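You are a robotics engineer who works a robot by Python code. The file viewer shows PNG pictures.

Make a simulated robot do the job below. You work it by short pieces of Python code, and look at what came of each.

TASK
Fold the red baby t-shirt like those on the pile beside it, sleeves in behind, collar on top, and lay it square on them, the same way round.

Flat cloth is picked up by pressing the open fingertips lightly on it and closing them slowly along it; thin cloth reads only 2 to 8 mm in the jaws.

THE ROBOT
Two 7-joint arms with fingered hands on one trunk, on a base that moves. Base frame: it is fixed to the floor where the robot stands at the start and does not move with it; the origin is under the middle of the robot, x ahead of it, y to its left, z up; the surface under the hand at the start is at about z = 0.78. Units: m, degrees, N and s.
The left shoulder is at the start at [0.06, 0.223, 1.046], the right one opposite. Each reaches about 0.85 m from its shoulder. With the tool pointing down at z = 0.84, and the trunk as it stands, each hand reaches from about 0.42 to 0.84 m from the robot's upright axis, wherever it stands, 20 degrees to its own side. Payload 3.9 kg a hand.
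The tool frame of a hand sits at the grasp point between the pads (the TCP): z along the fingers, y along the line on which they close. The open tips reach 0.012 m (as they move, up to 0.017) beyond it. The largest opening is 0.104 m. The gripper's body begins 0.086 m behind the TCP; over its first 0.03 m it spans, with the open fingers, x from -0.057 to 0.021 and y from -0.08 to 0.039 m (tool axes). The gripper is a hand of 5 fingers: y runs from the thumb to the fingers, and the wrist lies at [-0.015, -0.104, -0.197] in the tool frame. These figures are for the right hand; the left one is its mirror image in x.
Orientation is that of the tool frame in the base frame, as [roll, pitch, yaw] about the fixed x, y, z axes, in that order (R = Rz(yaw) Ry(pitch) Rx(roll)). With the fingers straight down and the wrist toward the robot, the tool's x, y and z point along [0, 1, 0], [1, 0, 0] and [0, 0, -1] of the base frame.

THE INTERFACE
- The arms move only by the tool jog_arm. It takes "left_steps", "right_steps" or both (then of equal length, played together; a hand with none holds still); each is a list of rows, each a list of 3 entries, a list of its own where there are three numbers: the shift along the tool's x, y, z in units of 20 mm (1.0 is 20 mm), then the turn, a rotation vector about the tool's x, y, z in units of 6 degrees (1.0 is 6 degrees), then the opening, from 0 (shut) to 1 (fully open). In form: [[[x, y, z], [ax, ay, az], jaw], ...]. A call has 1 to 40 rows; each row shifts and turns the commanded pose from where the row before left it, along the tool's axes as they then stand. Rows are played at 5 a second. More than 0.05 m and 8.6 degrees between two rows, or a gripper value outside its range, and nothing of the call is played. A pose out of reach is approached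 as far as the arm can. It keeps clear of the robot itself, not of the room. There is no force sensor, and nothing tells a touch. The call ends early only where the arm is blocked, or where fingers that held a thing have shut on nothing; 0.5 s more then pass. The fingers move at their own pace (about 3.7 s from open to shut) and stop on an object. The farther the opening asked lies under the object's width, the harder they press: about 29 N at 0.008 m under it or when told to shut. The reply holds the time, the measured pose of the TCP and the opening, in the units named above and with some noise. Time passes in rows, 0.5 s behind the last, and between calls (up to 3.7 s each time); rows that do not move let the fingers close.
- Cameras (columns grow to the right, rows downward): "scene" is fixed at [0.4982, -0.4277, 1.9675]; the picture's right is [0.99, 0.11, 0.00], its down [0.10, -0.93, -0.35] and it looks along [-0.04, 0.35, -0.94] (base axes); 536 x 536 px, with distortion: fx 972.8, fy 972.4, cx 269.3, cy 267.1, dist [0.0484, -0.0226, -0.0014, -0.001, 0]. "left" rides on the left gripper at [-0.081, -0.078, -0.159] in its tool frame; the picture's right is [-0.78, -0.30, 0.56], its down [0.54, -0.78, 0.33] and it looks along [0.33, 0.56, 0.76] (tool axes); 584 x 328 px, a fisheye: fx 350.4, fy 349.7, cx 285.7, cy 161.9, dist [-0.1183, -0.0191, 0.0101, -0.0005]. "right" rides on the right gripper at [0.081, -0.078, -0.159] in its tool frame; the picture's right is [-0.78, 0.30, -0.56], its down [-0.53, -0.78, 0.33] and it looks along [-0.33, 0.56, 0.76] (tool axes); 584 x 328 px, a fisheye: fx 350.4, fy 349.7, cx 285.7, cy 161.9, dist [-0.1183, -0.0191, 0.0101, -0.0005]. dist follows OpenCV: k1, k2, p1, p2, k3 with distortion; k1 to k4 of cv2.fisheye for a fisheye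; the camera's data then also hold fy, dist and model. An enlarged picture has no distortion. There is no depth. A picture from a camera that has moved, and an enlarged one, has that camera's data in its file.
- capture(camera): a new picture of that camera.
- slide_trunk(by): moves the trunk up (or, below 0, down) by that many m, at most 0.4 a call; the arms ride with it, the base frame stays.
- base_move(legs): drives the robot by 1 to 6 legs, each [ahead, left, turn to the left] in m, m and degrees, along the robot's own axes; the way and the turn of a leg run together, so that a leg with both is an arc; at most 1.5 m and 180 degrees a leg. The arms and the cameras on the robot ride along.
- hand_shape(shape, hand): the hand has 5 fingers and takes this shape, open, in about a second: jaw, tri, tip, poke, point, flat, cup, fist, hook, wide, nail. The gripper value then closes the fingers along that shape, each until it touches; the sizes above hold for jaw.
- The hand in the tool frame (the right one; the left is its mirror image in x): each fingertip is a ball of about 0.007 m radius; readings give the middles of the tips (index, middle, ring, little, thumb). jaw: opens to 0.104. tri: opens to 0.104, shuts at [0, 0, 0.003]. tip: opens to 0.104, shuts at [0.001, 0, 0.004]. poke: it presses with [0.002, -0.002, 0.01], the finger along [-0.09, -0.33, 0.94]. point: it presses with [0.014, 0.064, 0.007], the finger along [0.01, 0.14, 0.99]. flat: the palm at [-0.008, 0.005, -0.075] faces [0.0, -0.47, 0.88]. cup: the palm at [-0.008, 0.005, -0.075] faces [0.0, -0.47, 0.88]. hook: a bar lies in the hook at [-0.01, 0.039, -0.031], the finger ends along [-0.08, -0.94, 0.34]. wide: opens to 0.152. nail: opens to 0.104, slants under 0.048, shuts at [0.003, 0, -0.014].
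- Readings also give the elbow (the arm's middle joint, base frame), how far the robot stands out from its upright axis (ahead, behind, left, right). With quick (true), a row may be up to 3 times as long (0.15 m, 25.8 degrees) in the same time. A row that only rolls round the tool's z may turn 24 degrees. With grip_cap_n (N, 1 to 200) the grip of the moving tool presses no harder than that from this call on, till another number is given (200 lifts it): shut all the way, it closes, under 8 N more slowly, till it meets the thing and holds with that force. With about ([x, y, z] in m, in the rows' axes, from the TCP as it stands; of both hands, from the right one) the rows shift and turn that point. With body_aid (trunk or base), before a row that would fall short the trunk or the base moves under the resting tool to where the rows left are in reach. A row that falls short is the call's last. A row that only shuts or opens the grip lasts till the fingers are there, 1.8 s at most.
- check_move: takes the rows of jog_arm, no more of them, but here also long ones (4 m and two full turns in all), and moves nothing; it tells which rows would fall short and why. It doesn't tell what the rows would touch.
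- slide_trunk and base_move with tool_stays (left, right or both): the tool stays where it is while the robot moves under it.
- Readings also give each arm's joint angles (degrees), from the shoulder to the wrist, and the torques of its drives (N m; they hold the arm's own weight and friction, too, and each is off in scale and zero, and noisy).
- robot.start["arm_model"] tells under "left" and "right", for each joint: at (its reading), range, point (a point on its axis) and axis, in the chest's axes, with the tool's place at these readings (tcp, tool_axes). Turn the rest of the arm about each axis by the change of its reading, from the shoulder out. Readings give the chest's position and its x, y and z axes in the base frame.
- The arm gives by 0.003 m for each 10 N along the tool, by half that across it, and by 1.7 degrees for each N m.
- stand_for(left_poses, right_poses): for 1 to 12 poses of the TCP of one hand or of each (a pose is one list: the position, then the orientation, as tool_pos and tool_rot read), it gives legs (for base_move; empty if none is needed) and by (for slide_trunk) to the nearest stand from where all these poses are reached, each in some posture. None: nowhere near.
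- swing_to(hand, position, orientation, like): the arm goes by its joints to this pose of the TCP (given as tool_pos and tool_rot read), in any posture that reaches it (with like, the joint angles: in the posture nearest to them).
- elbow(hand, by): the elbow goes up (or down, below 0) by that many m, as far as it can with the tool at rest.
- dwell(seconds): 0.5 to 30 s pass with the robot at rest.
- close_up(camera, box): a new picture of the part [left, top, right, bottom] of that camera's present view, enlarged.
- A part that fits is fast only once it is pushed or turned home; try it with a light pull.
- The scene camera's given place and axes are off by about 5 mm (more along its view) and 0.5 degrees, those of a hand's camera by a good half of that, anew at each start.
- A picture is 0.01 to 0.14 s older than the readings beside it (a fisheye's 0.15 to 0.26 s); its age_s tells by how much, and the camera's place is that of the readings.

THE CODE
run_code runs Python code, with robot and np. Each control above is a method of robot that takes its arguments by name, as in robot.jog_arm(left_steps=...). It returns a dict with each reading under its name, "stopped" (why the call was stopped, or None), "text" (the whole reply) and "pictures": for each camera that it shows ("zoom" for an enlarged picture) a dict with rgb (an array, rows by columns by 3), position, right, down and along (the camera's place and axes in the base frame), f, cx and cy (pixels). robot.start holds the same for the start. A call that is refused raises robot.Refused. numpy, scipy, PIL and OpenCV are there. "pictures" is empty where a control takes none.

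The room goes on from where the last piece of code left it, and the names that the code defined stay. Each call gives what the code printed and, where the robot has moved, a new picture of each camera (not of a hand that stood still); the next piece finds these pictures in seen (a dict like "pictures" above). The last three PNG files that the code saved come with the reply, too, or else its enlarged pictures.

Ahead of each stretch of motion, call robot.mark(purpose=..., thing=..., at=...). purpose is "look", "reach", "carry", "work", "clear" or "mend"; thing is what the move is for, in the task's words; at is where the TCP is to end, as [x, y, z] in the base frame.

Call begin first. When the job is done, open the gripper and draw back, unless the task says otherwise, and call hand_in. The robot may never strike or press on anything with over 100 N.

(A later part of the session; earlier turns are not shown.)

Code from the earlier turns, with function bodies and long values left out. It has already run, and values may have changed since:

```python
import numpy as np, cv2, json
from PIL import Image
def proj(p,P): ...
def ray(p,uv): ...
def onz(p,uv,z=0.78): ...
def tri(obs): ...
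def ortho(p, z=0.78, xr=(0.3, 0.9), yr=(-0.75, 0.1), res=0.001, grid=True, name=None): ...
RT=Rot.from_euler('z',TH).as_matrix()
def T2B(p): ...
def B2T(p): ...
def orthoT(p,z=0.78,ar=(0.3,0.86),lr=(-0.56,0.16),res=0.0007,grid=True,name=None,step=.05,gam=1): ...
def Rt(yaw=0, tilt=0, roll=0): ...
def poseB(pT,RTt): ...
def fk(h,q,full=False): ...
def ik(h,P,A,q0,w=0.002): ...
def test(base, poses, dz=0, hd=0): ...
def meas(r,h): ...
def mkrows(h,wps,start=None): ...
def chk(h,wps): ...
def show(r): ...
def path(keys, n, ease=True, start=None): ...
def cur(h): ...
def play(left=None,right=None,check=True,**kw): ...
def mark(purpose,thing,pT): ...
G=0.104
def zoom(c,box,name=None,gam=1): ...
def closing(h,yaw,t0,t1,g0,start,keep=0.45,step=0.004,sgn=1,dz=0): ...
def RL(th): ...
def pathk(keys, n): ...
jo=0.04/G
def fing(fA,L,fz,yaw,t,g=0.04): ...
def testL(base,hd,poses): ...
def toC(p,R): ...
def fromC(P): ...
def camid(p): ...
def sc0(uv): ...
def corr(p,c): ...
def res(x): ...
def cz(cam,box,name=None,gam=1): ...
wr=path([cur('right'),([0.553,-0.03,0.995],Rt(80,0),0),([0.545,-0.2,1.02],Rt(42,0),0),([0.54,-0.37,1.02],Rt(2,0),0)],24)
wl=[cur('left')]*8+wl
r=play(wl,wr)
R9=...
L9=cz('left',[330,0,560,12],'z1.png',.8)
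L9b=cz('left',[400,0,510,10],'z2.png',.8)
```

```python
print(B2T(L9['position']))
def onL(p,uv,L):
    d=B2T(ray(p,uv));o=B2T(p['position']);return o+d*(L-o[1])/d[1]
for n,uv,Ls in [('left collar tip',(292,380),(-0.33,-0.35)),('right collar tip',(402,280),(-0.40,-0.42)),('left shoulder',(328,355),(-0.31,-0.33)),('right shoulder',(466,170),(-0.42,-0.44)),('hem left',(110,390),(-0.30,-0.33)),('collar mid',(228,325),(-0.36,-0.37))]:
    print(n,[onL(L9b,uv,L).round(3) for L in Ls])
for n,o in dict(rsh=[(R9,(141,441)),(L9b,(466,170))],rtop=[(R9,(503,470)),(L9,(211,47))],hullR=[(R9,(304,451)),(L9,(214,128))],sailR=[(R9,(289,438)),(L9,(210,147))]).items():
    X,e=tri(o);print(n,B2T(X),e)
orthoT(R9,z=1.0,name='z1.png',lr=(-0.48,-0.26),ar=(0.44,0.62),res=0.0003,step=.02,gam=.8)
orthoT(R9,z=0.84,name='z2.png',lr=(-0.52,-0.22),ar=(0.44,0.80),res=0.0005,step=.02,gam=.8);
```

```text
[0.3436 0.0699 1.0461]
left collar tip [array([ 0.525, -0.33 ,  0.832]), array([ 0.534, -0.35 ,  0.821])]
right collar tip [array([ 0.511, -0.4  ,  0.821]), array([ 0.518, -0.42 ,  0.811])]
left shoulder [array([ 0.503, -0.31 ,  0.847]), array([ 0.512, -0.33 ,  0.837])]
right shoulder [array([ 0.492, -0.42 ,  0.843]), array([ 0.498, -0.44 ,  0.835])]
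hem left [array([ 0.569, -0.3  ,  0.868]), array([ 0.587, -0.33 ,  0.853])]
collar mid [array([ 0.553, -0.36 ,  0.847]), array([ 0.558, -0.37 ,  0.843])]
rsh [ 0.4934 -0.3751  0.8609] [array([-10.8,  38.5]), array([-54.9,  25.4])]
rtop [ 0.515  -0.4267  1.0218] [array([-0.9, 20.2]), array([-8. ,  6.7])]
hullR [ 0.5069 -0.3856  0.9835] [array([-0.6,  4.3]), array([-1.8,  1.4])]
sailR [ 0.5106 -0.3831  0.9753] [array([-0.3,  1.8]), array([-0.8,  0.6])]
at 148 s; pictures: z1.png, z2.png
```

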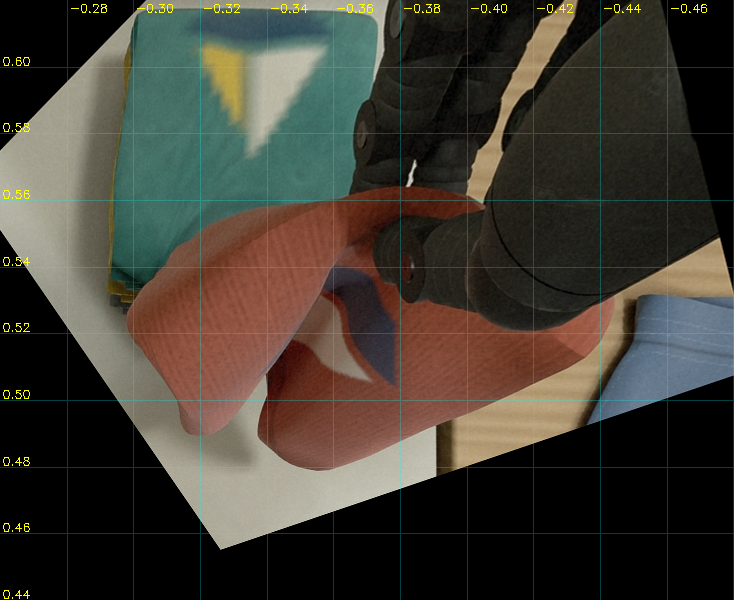

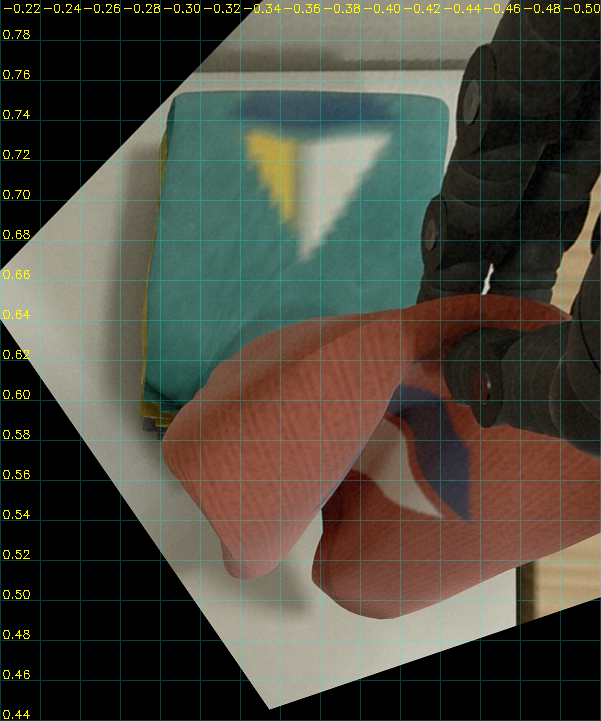

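```python
wr=path([cur('right'),([0.552,-0.366,0.985],Rt(0,0),0),([0.60,-0.368,0.958],Rt(-1,0),0),([0.675,-0.372,0.912],Rt(-1,-2),0)],16)
mark('carry','folded red t-shirt onto the pile',wr[-1][0])
r=play(None,wr)
if r:
    R9=cz('right',[110,70,368,328],'z2.png',.7);L9=cz('left',[330,0,500,40],'z1.png',.8)
```

```text
left T [0.499  0.0408 0.9299] dcmd [-1.   0.8 -0.1] drot [-0.1  0.1 -0.2] gap 0.0406 q [68.9, 61.8, -48.2, 126.4, 67.6, -50.8, 20.4] elb [0.21 0.4  0.97]
   tips [[-0.0061, 0.0271, 0.0044], [0.0109, 0.027, 0.0039], [0.0284, 0.0274, -0.0002], [0.0428, 0.0304, -0.012], [-0.0003, -0.0286, 0.0029]] tq [10.43, 4.36, 8.42, 1.24, -0.35, 0.8, -0.11]
right T [ 0.6751 -0.3716  0.9119] dcmd [ 0.1  0.4 -0.1] drot [ 0.1 -0.   0.1] gap 0.008 q [102.3, 42.5, -80.9, 75.6, 69.2, -71.5, 35.4] elb [ 0.32 -0.53  1.06]
   tips [[0.0059, 0.0114, 0.0042], [-0.0102, 0.0113, 0.0038], [-0.0284, 0.0058, 0.0], [-0.0431, 0.0078, -0.0118], [0.0003, -0.0053, -0.0002]] tq [17.06, 0.21, 7.02, 0.39, -0.58, 0.62, 0.07]
t 151.8 stopped None base [-0.0103, -0.101, -6.7] chest [0.0116, -0.1025, 1.0516]
at 152 s; pictures: scene, right, z2.png, z1.png
```

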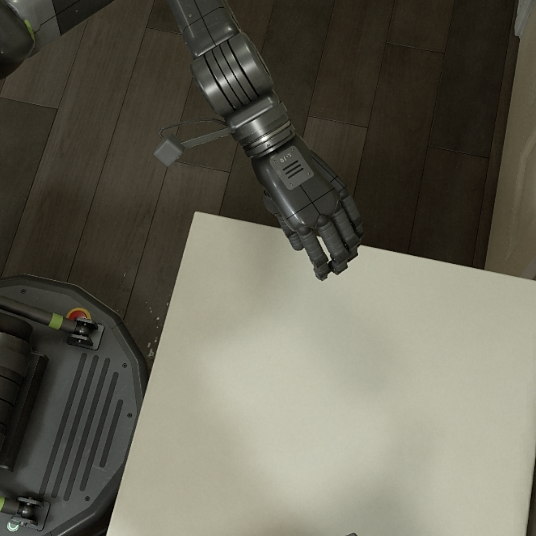

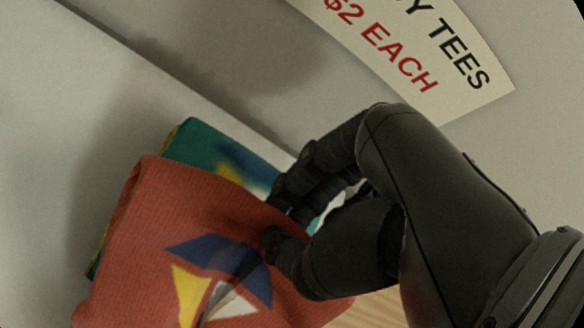

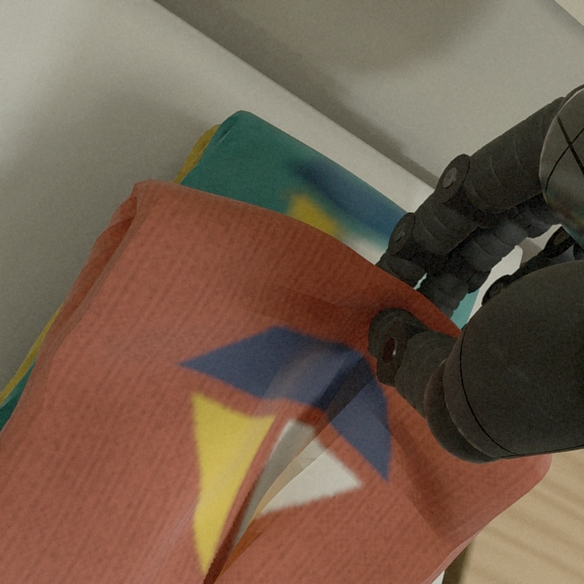

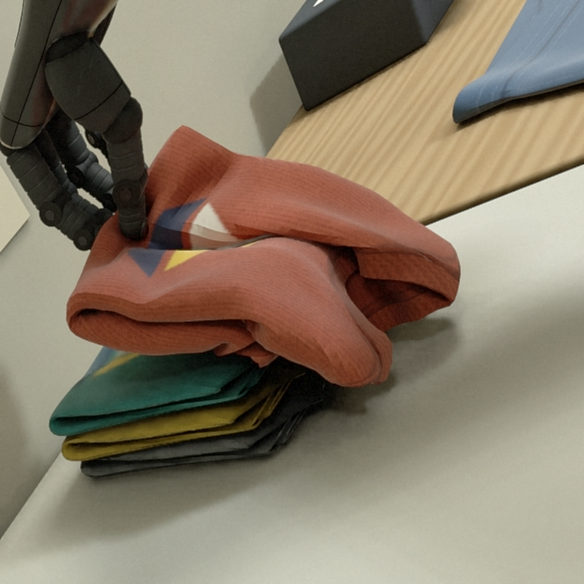

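```python
wr=path([cur('right'),([0.722,-0.374,0.880],Rt(-1,-5),0),([0.750,-0.376,0.862],Rt(-1,-7),0)],10)
mark('carry','folded red t-shirt onto the pile',wr[-1][0])
r=play(None,wr)
if r:
    R9=cz('right',[60,60,328,328],'z2.png',.7);L9=cz('left',[330,0,480,60],'z1.png',.8)
    R9b=cz('right',[60,300,400,328]);orthoT(R9b,z=0.855,name='z3.png',lr=(-0.50,-0.24),ar=(0.52,0.82),res=0.0005,step=.02,gam=.8)
```

```text
left T [0.4998 0.0411 0.9299] dcmd [-0.2  1.1 -0.1] drot [-0.2  0.1 -0.2] gap 0.0406 q [68.9, 61.8, -48.2, 126.3, 67.7, -50.8, 20.4] elb [0.21 0.4  0.97]
   tips [[-0.0061, 0.0271, 0.0044], [0.0109, 0.027, 0.0039], [0.0284, 0.0274, -0.0002], [0.0428, 0.0304, -0.012], [-0.0003, -0.0286, 0.0029]] tq [10.11, 4.02, 8.37, 1.11, -0.33, 0.83, -0.12]
right T [ 0.7498 -0.3759  0.8611] dcmd [-0.2  0.1 -0.9] drot [-0.1 -0.1  0.2] gap 0.008 q [99.1, 23.5, -78.9, 36.7, 73.5, -66.4, 14.6] elb [ 0.37 -0.44  1.04]
   tips [[0.0059, 0.0114, 0.0042], [-0.0102, 0.0113, 0.0038], [-0.0284, 0.0058, 0.0], [-0.0431, 0.0078, -0.0118], [0.0003, -0.0053, -0.0002]] tq [20.36, -0.53, 4.38, 0.59, -0.28, 0.73, 0.0]
t 154.8 stopped None base [-0.0104, -0.101, -6.7] chest [0.012, -0.1022, 1.0515]
at 155 s; pictures: scene, right, z2.png, z1.png, z3.png
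```

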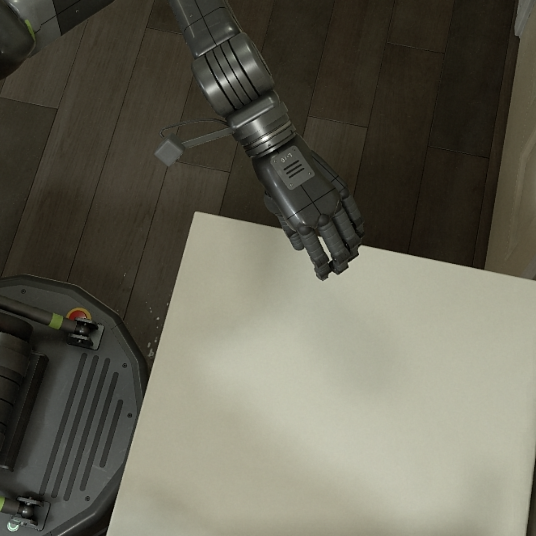

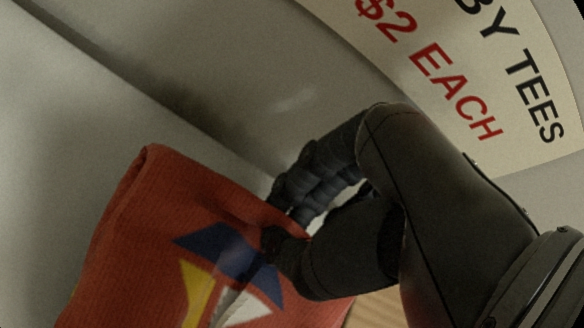

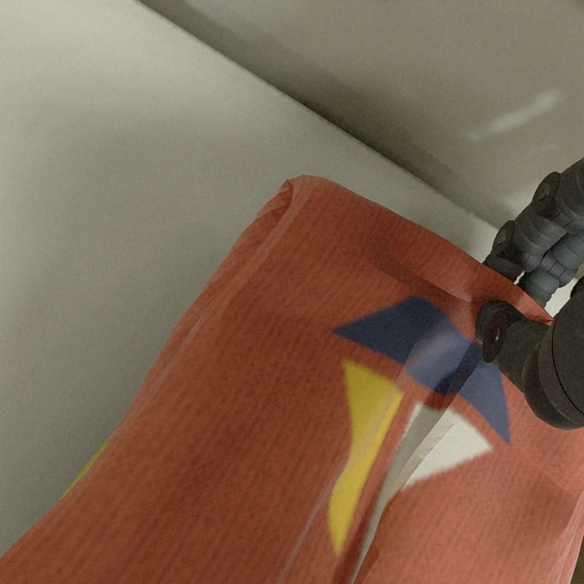

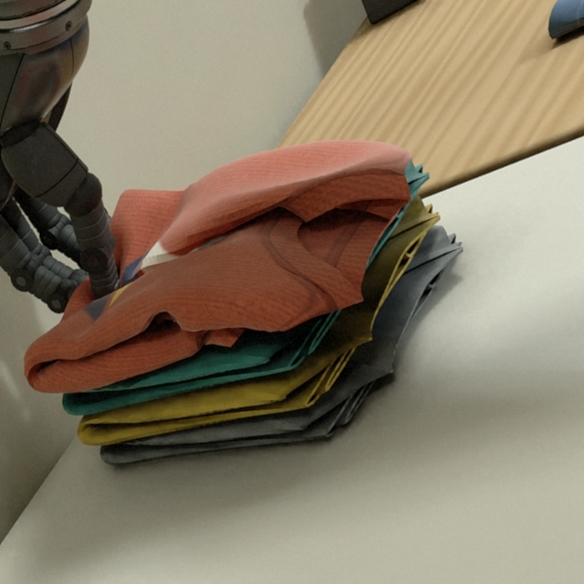

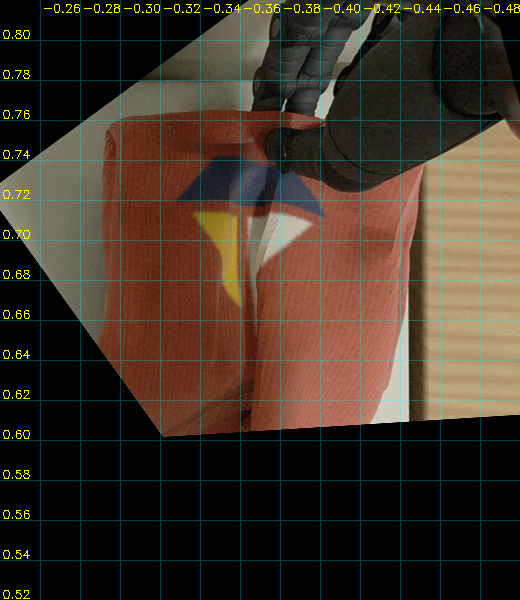

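```python
g=0.026;jr=g/G
w1=pathk([cur('right'),([0.751,-0.376,0.862],Rt(-1,-6),jr),([0.751,-0.376,0.868],Rt(-1,-4),jr)],6);w1=[(p,R,jr) for p,R,j in w1]
w2=path([w1[-1],([0.745,-0.378,0.905],Rt(2,0),jr),([0.69,-0.41,0.935],Rt(35,0),jr),([0.63,-0.425,0.93],Rt(75,0),jr)],17)
mark('clear','folded red t-shirt on the pile',w2[-1][0])
r=play(None,w1+w2)
if r:
    R9=cz('right',[110,60,378,328],'z2.png',.7);L9=cz('left',[330,0,480,60],'z1.png',.8)
    orthoT(R9,z=0.852,name='z3.png',lr=(-0.50,-0.24),ar=(0.52,0.82),res=0.0005,step=.02,gam=.8)
```

```text
left T [0.5    0.0406 0.9299] dcmd [-0.   0.6 -0.1] drot [-0.1  0.1 -0.2] gap 0.0406 q [68.8, 61.7, -48.3, 126.2, 67.6, -50.7, 20.3] elb [0.21 0.4  0.97]
   tips [[-0.0061, 0.0271, 0.0044], [0.0109, 0.027, 0.0039], [0.0284, 0.0274, -0.0002], [0.0428, 0.0304, -0.012], [-0.0003, -0.0286, 0.0029]] tq [10.2, 3.83, 8.42, 1.18, -0.37, 0.76, -0.09]
right T [ 0.6309 -0.4249  0.9295] dcmd [ 0.9  0.1 -0.5] drot [ 0.2 -0.1  0. ] gap 0.0271 q [98.7, 39.9, -64.5, 44.7, 106.6, -93.1, -67.1] elb [ 0.32 -0.52  1.05]
   tips [[0.0057, 0.02, 0.004], [-0.0112, 0.0198, 0.0041], [-0.0284, 0.0195, 0.0007], [-0.0429, 0.023, -0.0126], [-0.0002, -0.0215, 0.0035]] tq [17.27, 0.7, 5.03, 1.81, 0.6, 0.29, 0.07]
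t 159.9 stopped None base [-0.0103, -0.101, -6.7] chest [0.0114, -0.1027, 1.0524]
at 160 s; pictures: scene, right, z2.png, z1.png, z3.png
```

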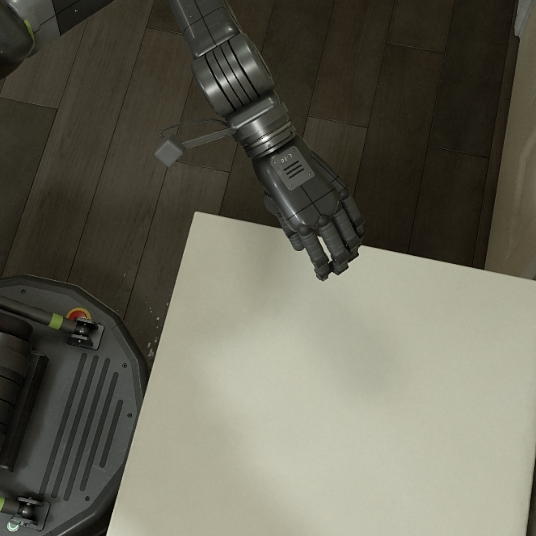

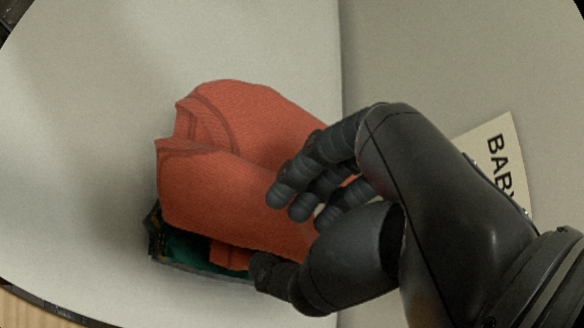

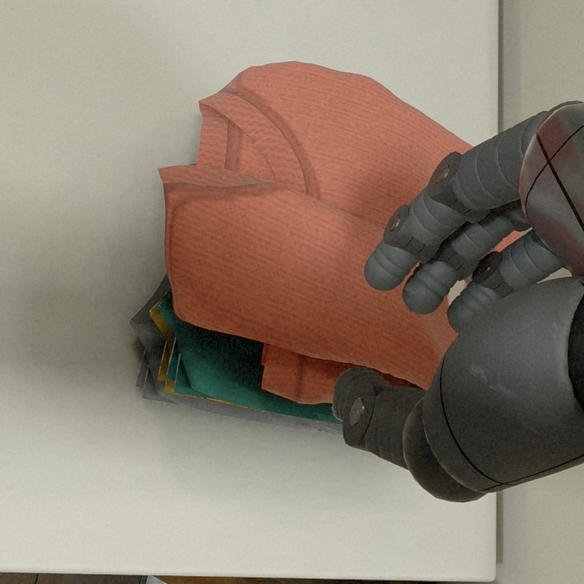

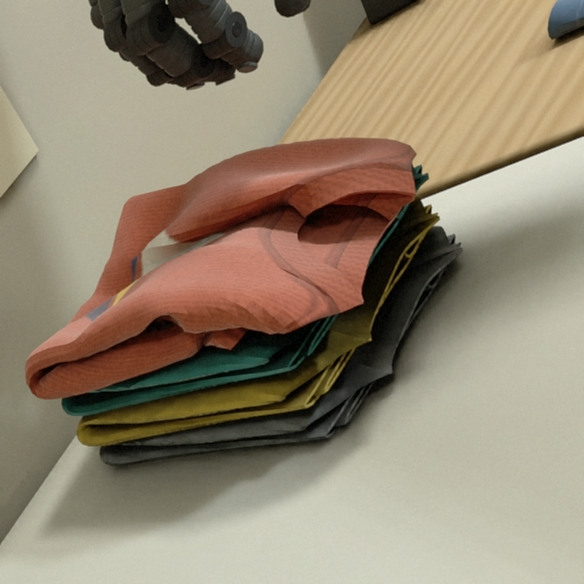

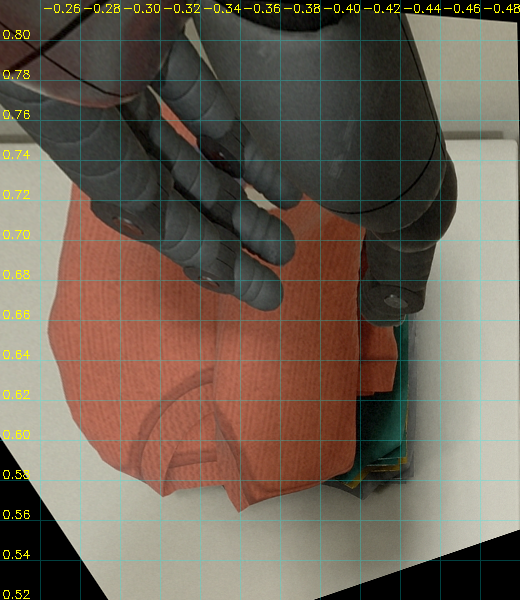

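```python
P11=dict(seen)
L11=cz('left',[345,0,465,40],'z1.png',.7);R11=cz('right',[130,60,310,240],'z2.png',.7)
for n,o in dict(tipL=[(R9,(199,102)),(L9,(363,303))],tipR=[(R9,(159,168)),(L9,(415,172))],tipR2=[(R9,(159,168)),(L9,(415,197))],shL=[(R9,(250,67)),(L9,(283,333))],notch=[(R9,(365,75)),(L9,(185,328))],neckpleat=[(R9,(305,192)),(L9,(290,200))],neckL=[(R9,(232,85)),(L9,(325,315))]).items():
    X,e=tri(o);print(n,B2T(X),e)
print(B2T(R9['position']),B2T(L9['position']))
```

```text
tipL [ 0.574  -0.3127  0.8382] [array([-0.9,  0. ]), array([-1. ,  0.1])]
tipR [ 0.5626 -0.3639  0.8619] [array([-1.8,  0.1]), array([-1.8,  0.4])]
tipR2 [ 0.5638 -0.3596  0.8534] [array([-1.4,  0.1]), array([-1.4,  0.3])]
shL [ 0.5928 -0.2879  0.8488] [array([ 4.7, -0.6]), array([ 5.6, -0.5])]
notch [ 0.6378 -0.284   0.8707] [array([-7.5,  1.7]), array([-8.4, -1. ])]
neckpleat [ 0.6161 -0.3602  0.8752] [array([-7.6,  1.3]), array([-7.3,  0.4])]
neckL [ 0.5845 -0.3012  0.8446] [array([-2.2,  0.2]), array([-2.6,  0.2])]
[ 0.5353 -0.4748  1.0852] [0.3446 0.0699 1.0462]
at 160 s; pictures: z1.png, z2.png
```

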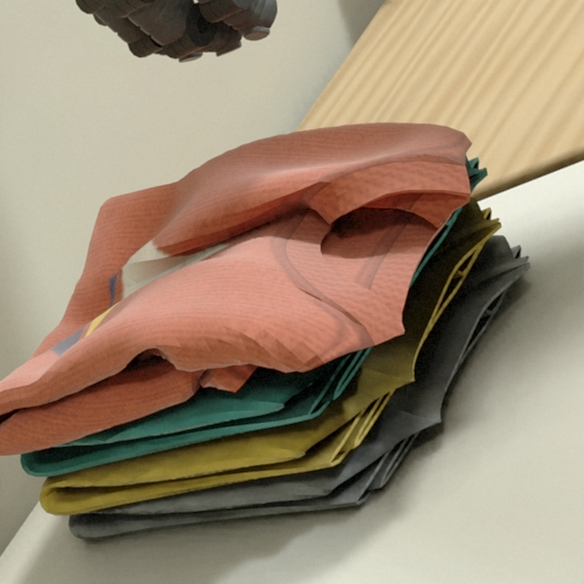

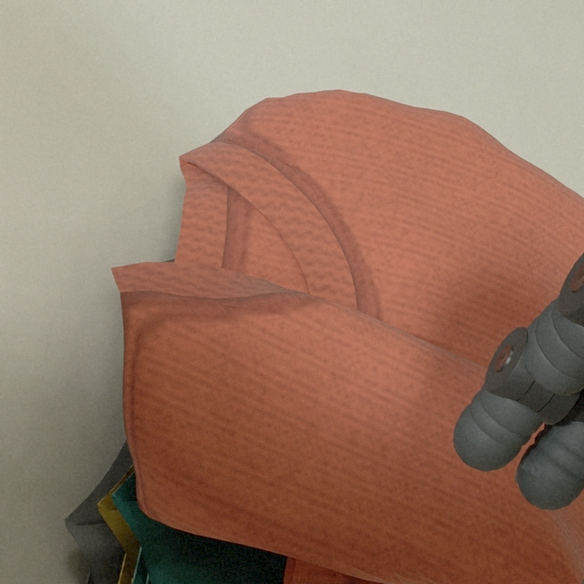

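```python
g=0.034
wr=path([cur('right'),fing(0.630,-0.345,0.895,78,-10,g),fing(0.630,-0.338,0.861,78,-16,g)],8)
wr+=pathk([wr[-1],fing(0.630,-0.368,0.8595,78,-16,g),fing(0.630,-0.398,0.8595,78,-16,g),fing(0.630,-0.418,0.866,78,-16,g)],12)
wr+=path([wr[-1],fing(0.627,-0.425,0.89,77,-10,g),([0.62,-0.44,0.935],Rt(75,0),g/G)],6)
mark('work','smooth the folded red t-shirt on the pile',wr[19][0])
r=play(None,wr)
if r:
    R9=cz('right',[110,60,378,328],'z2.png',.7);L9=cz('left',[330,0,480,60],'z1.png',.8)
    orthoT(R9,z=0.852,name='z3.png',lr=(-0.50,-0.24),ar=(0.52,0.82),res=0.0005,step=.02,gam=.8)
```

```text
left T [0.5    0.0406 0.9299] dcmd [-0.   0.6 -0.1] drot [-0.1  0.1 -0.2] gap 0.0406 q [68.8, 61.7, -48.3, 126.2, 67.6, -50.6, 20.3] elb [0.21 0.4  0.97]
   tips [[-0.0061, 0.0271, 0.0044], [0.0109, 0.027, 0.0039], [0.0284, 0.0274, -0.0002], [0.0428, 0.0304, -0.012], [-0.0003, -0.0286, 0.0029]] tq [10.62, 3.76, 8.42, 1.25, -0.34, 0.76, -0.13]
right T [ 0.6201 -0.4402  0.9345] dcmd [ 0.1 -0.2 -0.5] drot [ 0.1 -0.   0.1] gap 0.0352 q [99.1, 42.5, -65.1, 46.6, 107.8, -94.1, -67.2] elb [ 0.31 -0.53  1.05]
   tips [[0.0061, 0.024, 0.0045], [-0.0106, 0.0244, 0.0032], [-0.0278, 0.0235, 0.0003], [-0.0422, 0.0253, -0.012], [0.0, -0.025, 0.003]] tq [17.0, 0.31, 5.48, 1.68, 0.75, 0.31, 0.07]
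t 165.8 stopped None base [-0.0103, -0.101, -6.7] chest [0.0113, -0.1027, 1.0525]
at 166 s; pictures: scene, right, z2.png, z1.png, z3.png
```

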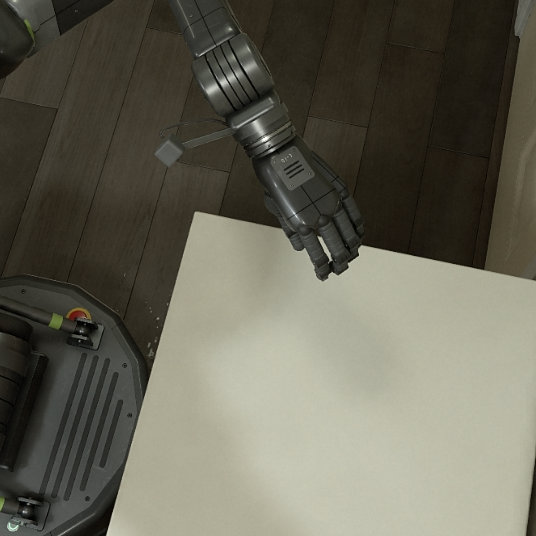

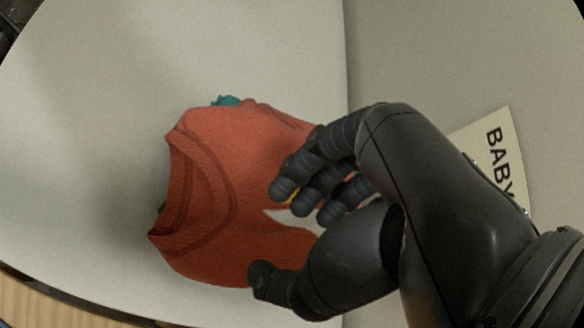

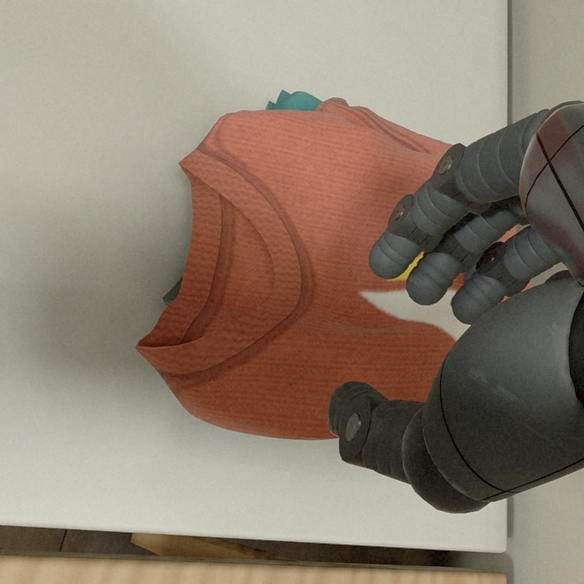

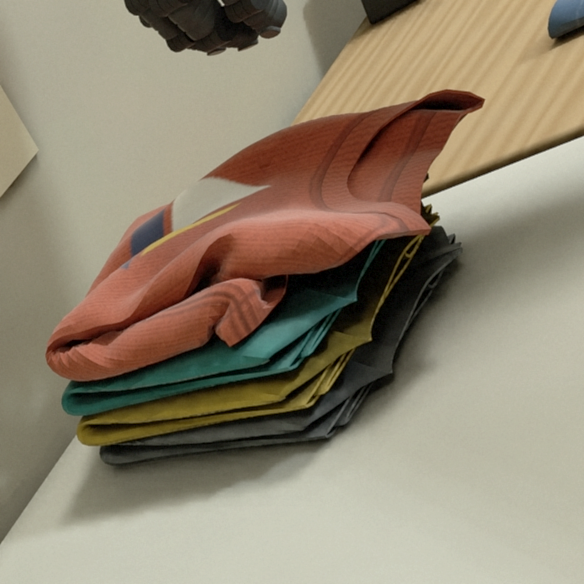

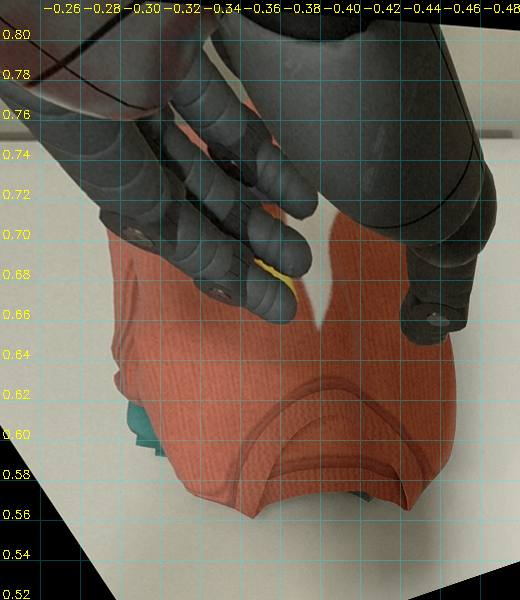

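```python
P12=dict(seen)
for n,o in dict(tipL=[(R9,(179,164)),(L9,(430,233))],tipR=[(R9,(135,347)),(L9,(484,101))],shL=[(R9,(222,115)),(L9,(338,266))],sailtip=[(R9,(360,293)),(L9,(270,185))],neck=[(R9,(275,290)),(L9,(348,180))],neckout=[(R9,(312,290)),(L9,(312,190))],hemL=[(R9,(330,98)),(L9,(232,347))]).items():
    X,e=tri(o);print(n,B2T(X),e)
L12=cz('left',[345,0,465,30],'z1.png',.7);R12=cz('right',[135,85,335,300],'z2.png',.6)
```

```text
tipL [ 0.5631 -0.3587  0.8358] [array([-1.5,  0.1]), array([-1.5,  0.3])]
tipR [ 0.565  -0.4436  0.8468] [array([-1.7,  0.3]), array([-1.3,  0.4])]
shL [ 0.5799 -0.3295  0.8485] [array([14.1, -1.4]), array([16.6, -2.6])]
sailtip [ 0.6471 -0.4053  0.8675] [array([-0.5,  0.1]), array([-0.3, -0.1])]
neck [ 0.6136 -0.4091  0.852 ] [array([-0.7,  0.1]), array([-0.4, -0. ])]
neckout [ 0.6292 -0.4059  0.8559] [array([-0.3,  0.1]), array([-0.1, -0.1])]
hemL [ 0.6263 -0.2955  0.8462] [array([-0.1,  0.1]), array([-0. , -0.1])]
at 166 s; pictures: z1.png, z2.png
```

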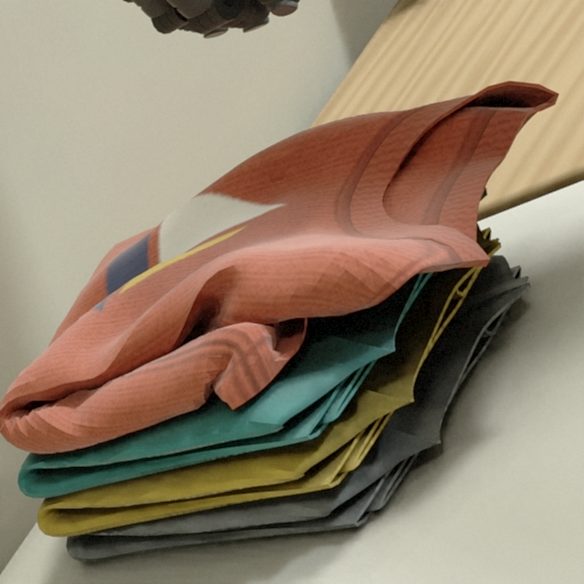

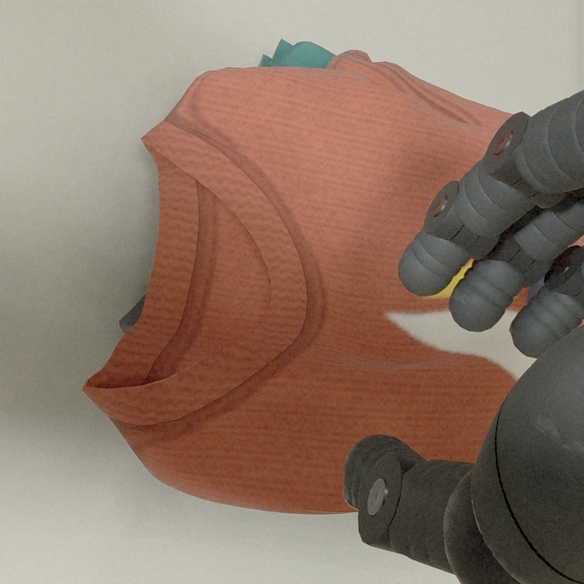

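```python
for n,uv in [('hull left',(100,312)),('fold left corner',(2,410)),('teal far left',(20,468)),('fold right',(118,243)),('white left',(158,262)),('white right',(222,193))]:
    print(n,[B2T(onz(L12,uv,z)).round(3) for z in (0.835,0.85,0.86)])
for n,uv in [('hull left',(57,352)),('fold left corner',(0,420)),('fold right',(110,197))]:
    print('before',n,[B2T(onz(L11,uv,z)).round(3) for z in (0.85,0.86)])
R12b=cz('right',[260,110,400,250],'z1.png',.6)
a=orthoT(cz('left',[335,0,475,40]),z=0.855,lr=(-0.50,-0.24),ar=(0.52,0.82),res=0.0005,step=.02,gam=.8,name='z2.png')
```

```text
hull left [array([ 0.796, -0.46 ,  0.835]), array([ 0.764, -0.422,  0.85 ]), array([ 0.743, -0.397,  0.86 ])]
fold left corner [array([ 0.822, -0.391,  0.835]), array([ 0.789, -0.358,  0.85 ]), array([ 0.766, -0.336,  0.86 ])]
teal far left [array([ 0.764, -0.324,  0.835]), array([ 0.735, -0.296,  0.85 ]), array([ 0.715, -0.278,  0.86 ])]
fold right [array([ 0.832, -0.543,  0.835]), array([ 0.798, -0.5  ,  0.85 ]), array([ 0.775, -0.471,  0.86 ])]
white left [array([ 0.775, -0.49 ,  0.835]), array([ 0.744, -0.451,  0.85 ]), array([ 0.724, -0.424,  0.86 ])]
white right [array([ 0.761, -0.542,  0.835]), array([ 0.732, -0.498,  0.85 ]), array([ 0.712, -0.469,  0.86 ])]
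before hull left [array([ 0.765, -0.376,  0.85 ]), array([ 0.743, -0.353,  0.86 ])]
before fold left corner [array([ 0.771, -0.328,  0.85 ]), array([ 0.749, -0.308,  0.86 ])]
before fold right [array([ 0.832, -0.545,  0.85 ]), array([ 0.807, -0.514,  0.86 ])]
at 166 s; pictures: z1.png, z2.png
```

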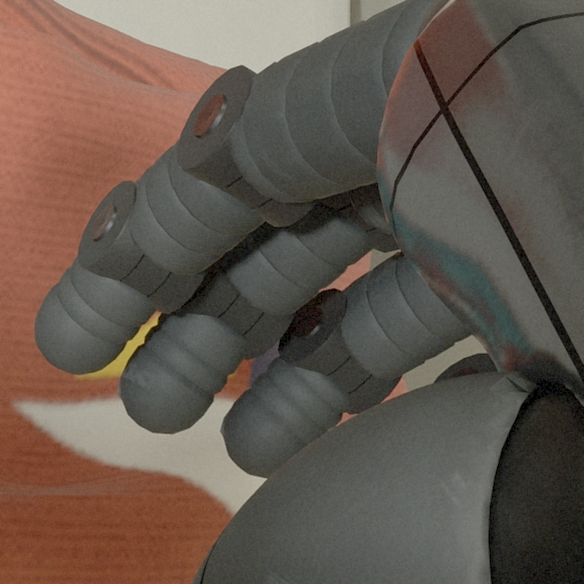

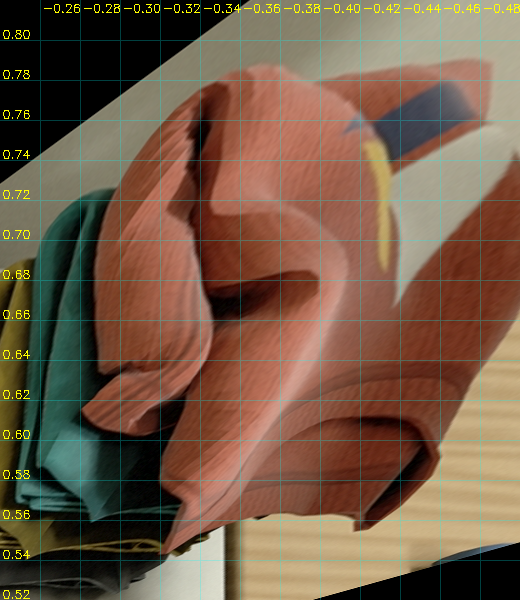

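```python
g=0.045;jr=g/G
wr=path([cur('right'),([0.630,-0.402,0.89],Rt(82,0),jr),([0.632,-0.400,0.8625],Rt(84,0),jr)],8);wr=[(p,R,jr) for p,R,j in wr]
wr+=pathk([wr[-1],([0.637,-0.375,0.8615],Rt(78,0),jr)],8)
mark('work','square the folded red t-shirt on the pile',wr[-1][0])
r=play(None,wr)
if r:
    R9=cz('right',[110,60,378,328],'z2.png',.7);L9=cz('left',[330,0,480,60],'z1.png',.8)
    orthoT(R9,z=0.845,name='z3.png',lr=(-0.50,-0.24),ar=(0.52,0.82),res=0.0005,step=.02,gam=.8)
```

```text
left T [0.4999 0.0406 0.9299] dcmd [-0.1  0.6 -0.1] drot [-0.1  0.1 -0.2] gap 0.0406 q [68.9, 61.7, -48.2, 126.2, 67.7, -50.7, 20.3] elb [0.21 0.4  0.97]
   tips [[-0.0061, 0.0271, 0.0044], [0.0109, 0.027, 0.0039], [0.0284, 0.0274, -0.0002], [0.0428, 0.0304, -0.012], [-0.0003, -0.0286, 0.0029]] tq [10.34, 3.62, 8.17, 1.07, -0.37, 0.75, -0.1]
right T [ 0.6374 -0.3749  0.8621] dcmd [0.4 0.1 0.6] drot [0.3 0.  0.1] gap 0.0456 q [92.2, 37.5, -66.9, 49.1, 107.8, -85.4, -67.7] elb [ 0.33 -0.51  1.02]
   tips [[0.0059, 0.0291, 0.0043], [-0.0105, 0.0294, 0.0041], [-0.0278, 0.0303, 0.001], [-0.0433, 0.0318, -0.0115], [0.0008, -0.0307, 0.0029]] tq [17.27, -0.08, 5.33, 1.44, 0.63, 0.22, 0.05]
t 169.5 stopped None base [-0.0103, -0.101, -6.7] chest [0.0113, -0.1026, 1.0518]
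at 170 s; pictures: scene, right, z2.png, z1.png, z3.png
```

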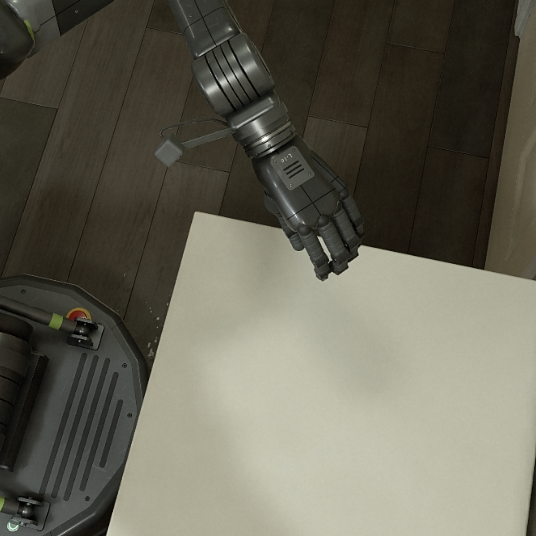

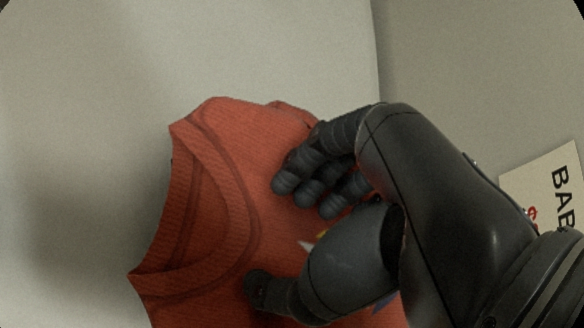

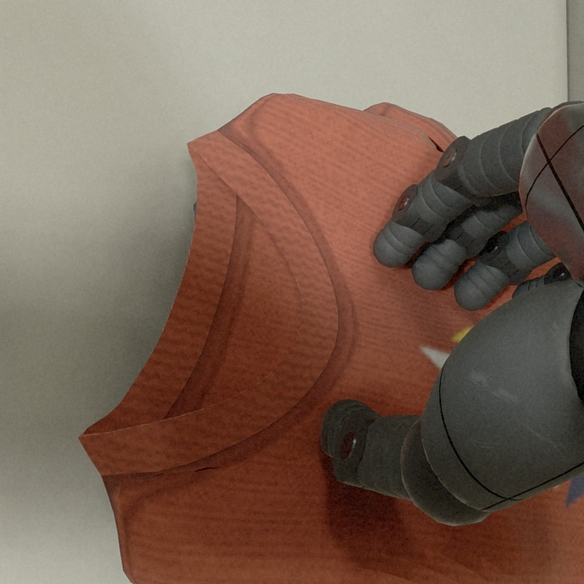

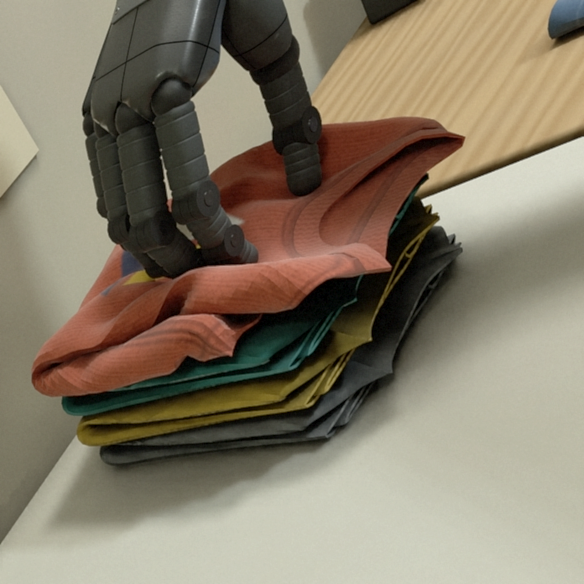

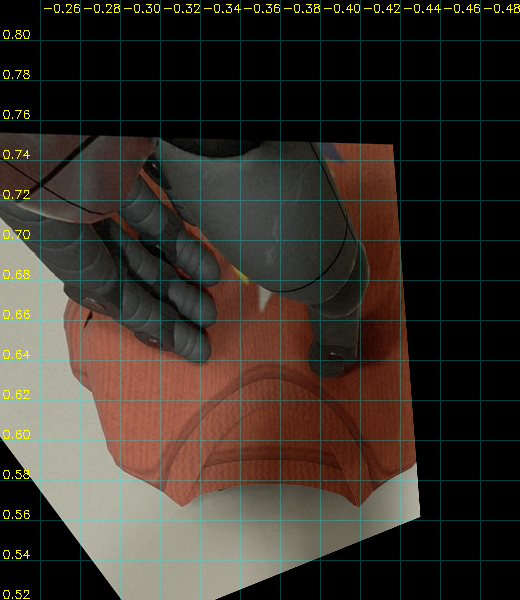

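```python
wr=path([cur('right'),([0.636,-0.375,0.90],Rt(76,0),jr),([0.585,-0.385,0.965],Rt(45,0),0.7),([0.50,-0.39,0.99],Rt(15,0),1.0)],18)
mark('clear','folded red t-shirt on the pile',wr[-1][0])
r=play(None,wr)
if r:
    uv=proj(seen['right'],T2B([0.67,-0.37,0.85]));u,v=uv;print(uv)
    R13=cz('right',[int(u-95),max(0,int(v-95)),int(u+95),int(v+95)],'z2.png',.8);L13=cz('left',[330,0,480,60],'z1.png',.8)
    orthoT(R13,z=0.852,name='z3.png',lr=(-0.50,-0.24),ar=(0.52,0.82),res=0.0005,step=.02,gam=.8)
```

```text
left T [0.4998 0.0404 0.93  ] dcmd [-0.2  0.4  0. ] drot [-0.1  0.1 -0.2] gap 0.0406 q [68.9, 61.6, -48.3, 126.0, 67.7, -50.8, 20.2] elb [0.21 0.4  0.97]
   tips [[-0.0061, 0.0271, 0.0044], [0.0109, 0.027, 0.0039], [0.0284, 0.0274, -0.0002], [0.0428, 0.0304, -0.012], [-0.0003, -0.0286, 0.0029]] tq [10.47, 3.27, 8.27, 0.96, -0.38, 0.78, -0.11]
right T [ 0.5003 -0.3904  0.99  ] dcmd [ 0.3 -0.4 -0. ] drot [ 0.2  0.1 -0. ] gap 0.101 q [104.2, 67.9, -67.6, 112.0, 83.4, -81.3, 29.5] elb [ 0.2  -0.62  1.06]
   tips [[0.0059, 0.0571, 0.003], [-0.0114, 0.0587, 0.004], [-0.0271, 0.06, 0.0002], [-0.043, 0.0575, -0.0182], [0.0, -0.0603, 0.0006]] tq [10.73, -0.27, 6.95, -0.89, -0.35, 0.5, 0.07]
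t 173.8 stopped None base [-0.0104, -0.101, -6.7] chest [0.0106, -0.1028, 1.0516]
[313.8565 235.2937]
Traceback (most recent call last):
  File "code78", line 7, in <module>
    R13=cz('right',[int(u-95),max(0,int(v-95)),int(u+95),int(v+95)],'z2.png',.8);L13=cz('left',[330,0,480,60],'z1.png',.8)
  File "code56", line 3, in cz
    z=zoom(cam,box,name,gam);return corr(z,CC[cam[0].upper()])
  File "code13", line 4, in zoom
    z=robot.close_up(camera=c,box=box)['pictures']['zoom']
      ~~~~~~~~~~~~~~^^^^^^^^^^^^^^^^^^
Refused: 330 is not a number from 0 to 328
at 174 s; pictures: scene, right
```

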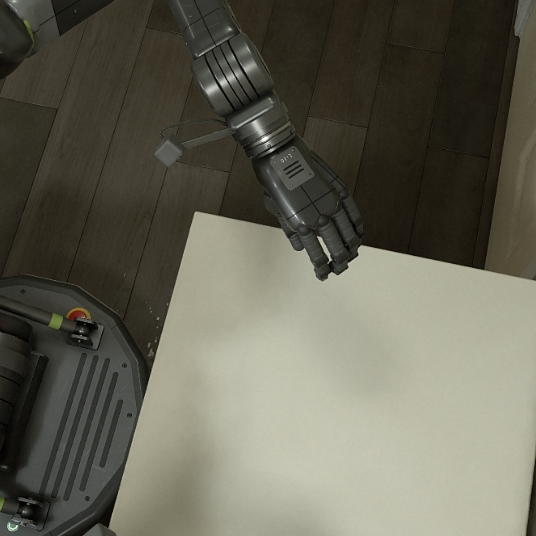

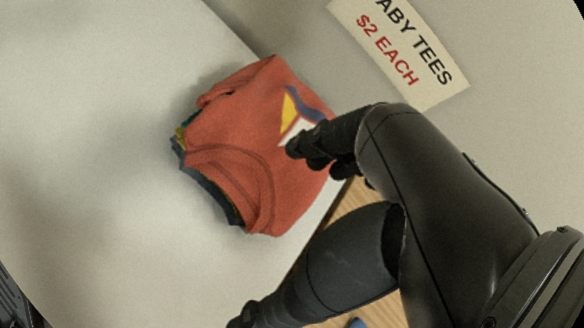

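```python
R13=cz('right',[160,50,360,250],'z2.png',.8);L13=cz('left',[330,0,480,60],'z1.png',.8)
im=orthoT(R13,z=0.852,lr=(-0.50,-0.24),ar=(0.52,0.82),res=0.0005,step=.02,gam=.8)
teal=np.array([[0.587,-0.328],[0.603,-0.308],[0.615,-0.294],[0.755,-0.303],[0.755,-0.447],[0.61,-0.437],[0.584,-0.417]])
pts=np.stack([(-0.24-teal[:,1])/0.0005,(0.82-teal[:,0])/0.0005],-1).astype(np.int32)
cv2.polylines(im,[pts],True,(0,255,0),1);Image.fromarray(im).save('z3.png')
```

```text
at 174 s; pictures: z2.png, z1.png, z3.png
```

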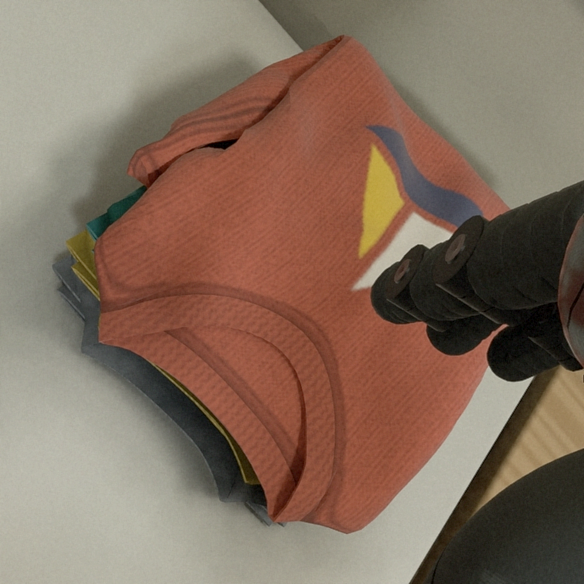

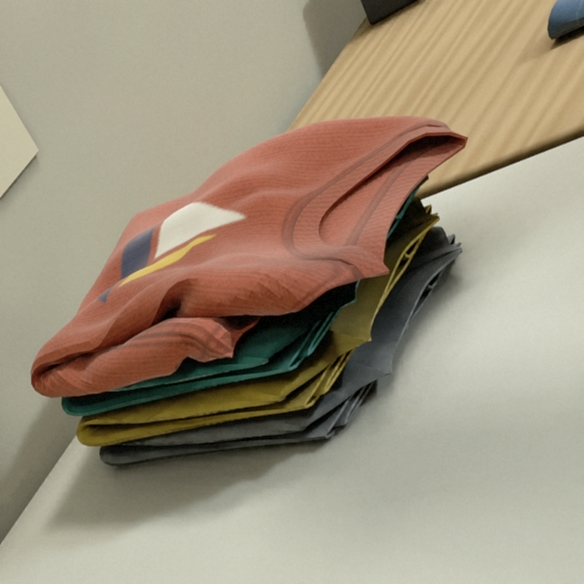

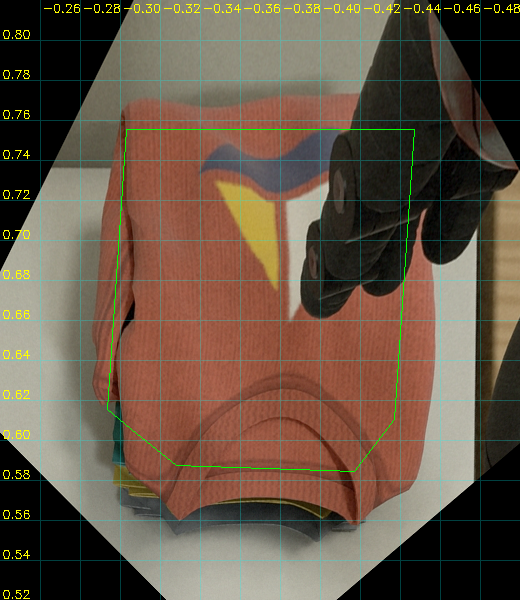

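```python
for n,o in dict(tipL=[(R13,(99,342)),(L13,(389,274))],tipR=[(R13,(274,521)),(L13,(467,139))],sailtip=[(R13,(353,290)),(L13,(245,217))],yeltip=[(R13,(359,258)),(L13,(215,238))],yelL=[(R13,(373,143)),(L13,(121,286))],hullL=[(R13,(365,126)),(L13,(100,301))],foldL=[(R13,(343,36)),(L13,(33,372))],hemL=[(R13,(129,172)),(L13,(233,357))],neck=[(R13,(272,340)),(L13,(320,228))],whiteL=[(R13,(413,213)),(L13,(157,256))]).items():
    X,e=tri(o);print(n,B2T(X),e)
L14=cz('left',[340,0,450,50],'z1.png',.7)
```

```text
tipL [ 0.5675 -0.3294  0.8384] [array([ 0.9, -1.5]), array([ 1.8, -0.2])]
tipR [ 0.5642 -0.4211  0.8422] [array([ 1.5, -2.7]), array([ 3.1, -0.6])]
sailtip [ 0.6499 -0.3828  0.8656] [array([ 1.5, -2.5]), array([2.6, 0. ])]
yeltip [ 0.6652 -0.3762  0.8645] [array([ 1.4, -2.4]), array([2.4, 0.1])]
yelL [ 0.7069 -0.3465  0.8733] [array([-0., -0.]), array([ 0.2, -0.1])]
hullL [ 0.7148 -0.3383  0.8721] [array([ 2.7, -4.7]), array([4.2, 0.7])]
foldL [ 0.7508 -0.3024  0.8644] [array([ 1. , -1.8]), array([1.6, 0.3])]
hemL [ 0.6239 -0.2898  0.8443] [array([-0.3,  0.5]), array([-0.4, -0.1])]
neck [ 0.6139 -0.3743  0.8497] [array([-0., -0.]), array([ 0.2, -0.1])]
whiteL [ 0.7048 -0.3807  0.8664] [array([ 1. , -1.7]), array([1.7, 0.1])]
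at 174 s; pictures: z1.png
```

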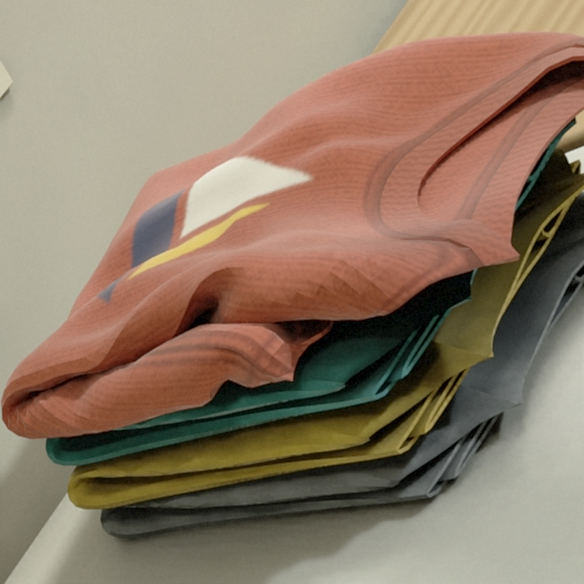

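```python
for uv in [(380,118),(300,128),(240,155),(195,190),(135,215)]:
    print(uv,[onL(L13,uv,L).round(3) for L in (-0.42,-0.44)])
# right edge seen from the right camera, at several heights
for uv in [(352,532),(420,460),(470,395)]:
    print(uv,[B2T(onz(R13,uv,z)).round(3) for z in (0.85,0.865)])
print(tri([(R13,(352,532)),(L13,(432,120))])[0]@RT)
```

```text
(380, 118) [array([ 0.595, -0.42 ,  0.869]), array([ 0.605, -0.44 ,  0.862])]
(300, 128) [array([ 0.63 , -0.42 ,  0.882]), array([ 0.642, -0.44 ,  0.875])]
(240, 155) [array([ 0.664, -0.42 ,  0.883]), array([ 0.677, -0.44 ,  0.876])]
(195, 190) [array([ 0.695, -0.42 ,  0.877]), array([ 0.71, -0.44,  0.87])]
(135, 215) [array([ 0.736, -0.42 ,  0.879]), array([ 0.752, -0.44 ,  0.873])]
(352, 532) [array([ 0.579, -0.446,  0.85 ]), array([ 0.57 , -0.441,  0.865])]
(420, 460) [array([ 0.625, -0.454,  0.85 ]), array([ 0.614, -0.448,  0.865])]
(470, 395) [array([ 0.67 , -0.457,  0.85 ]), array([ 0.657, -0.451,  0.865])]
[ 0.5848 -0.4476  0.8461]
at 174 s; pictures: none, as the robot has not moved
```

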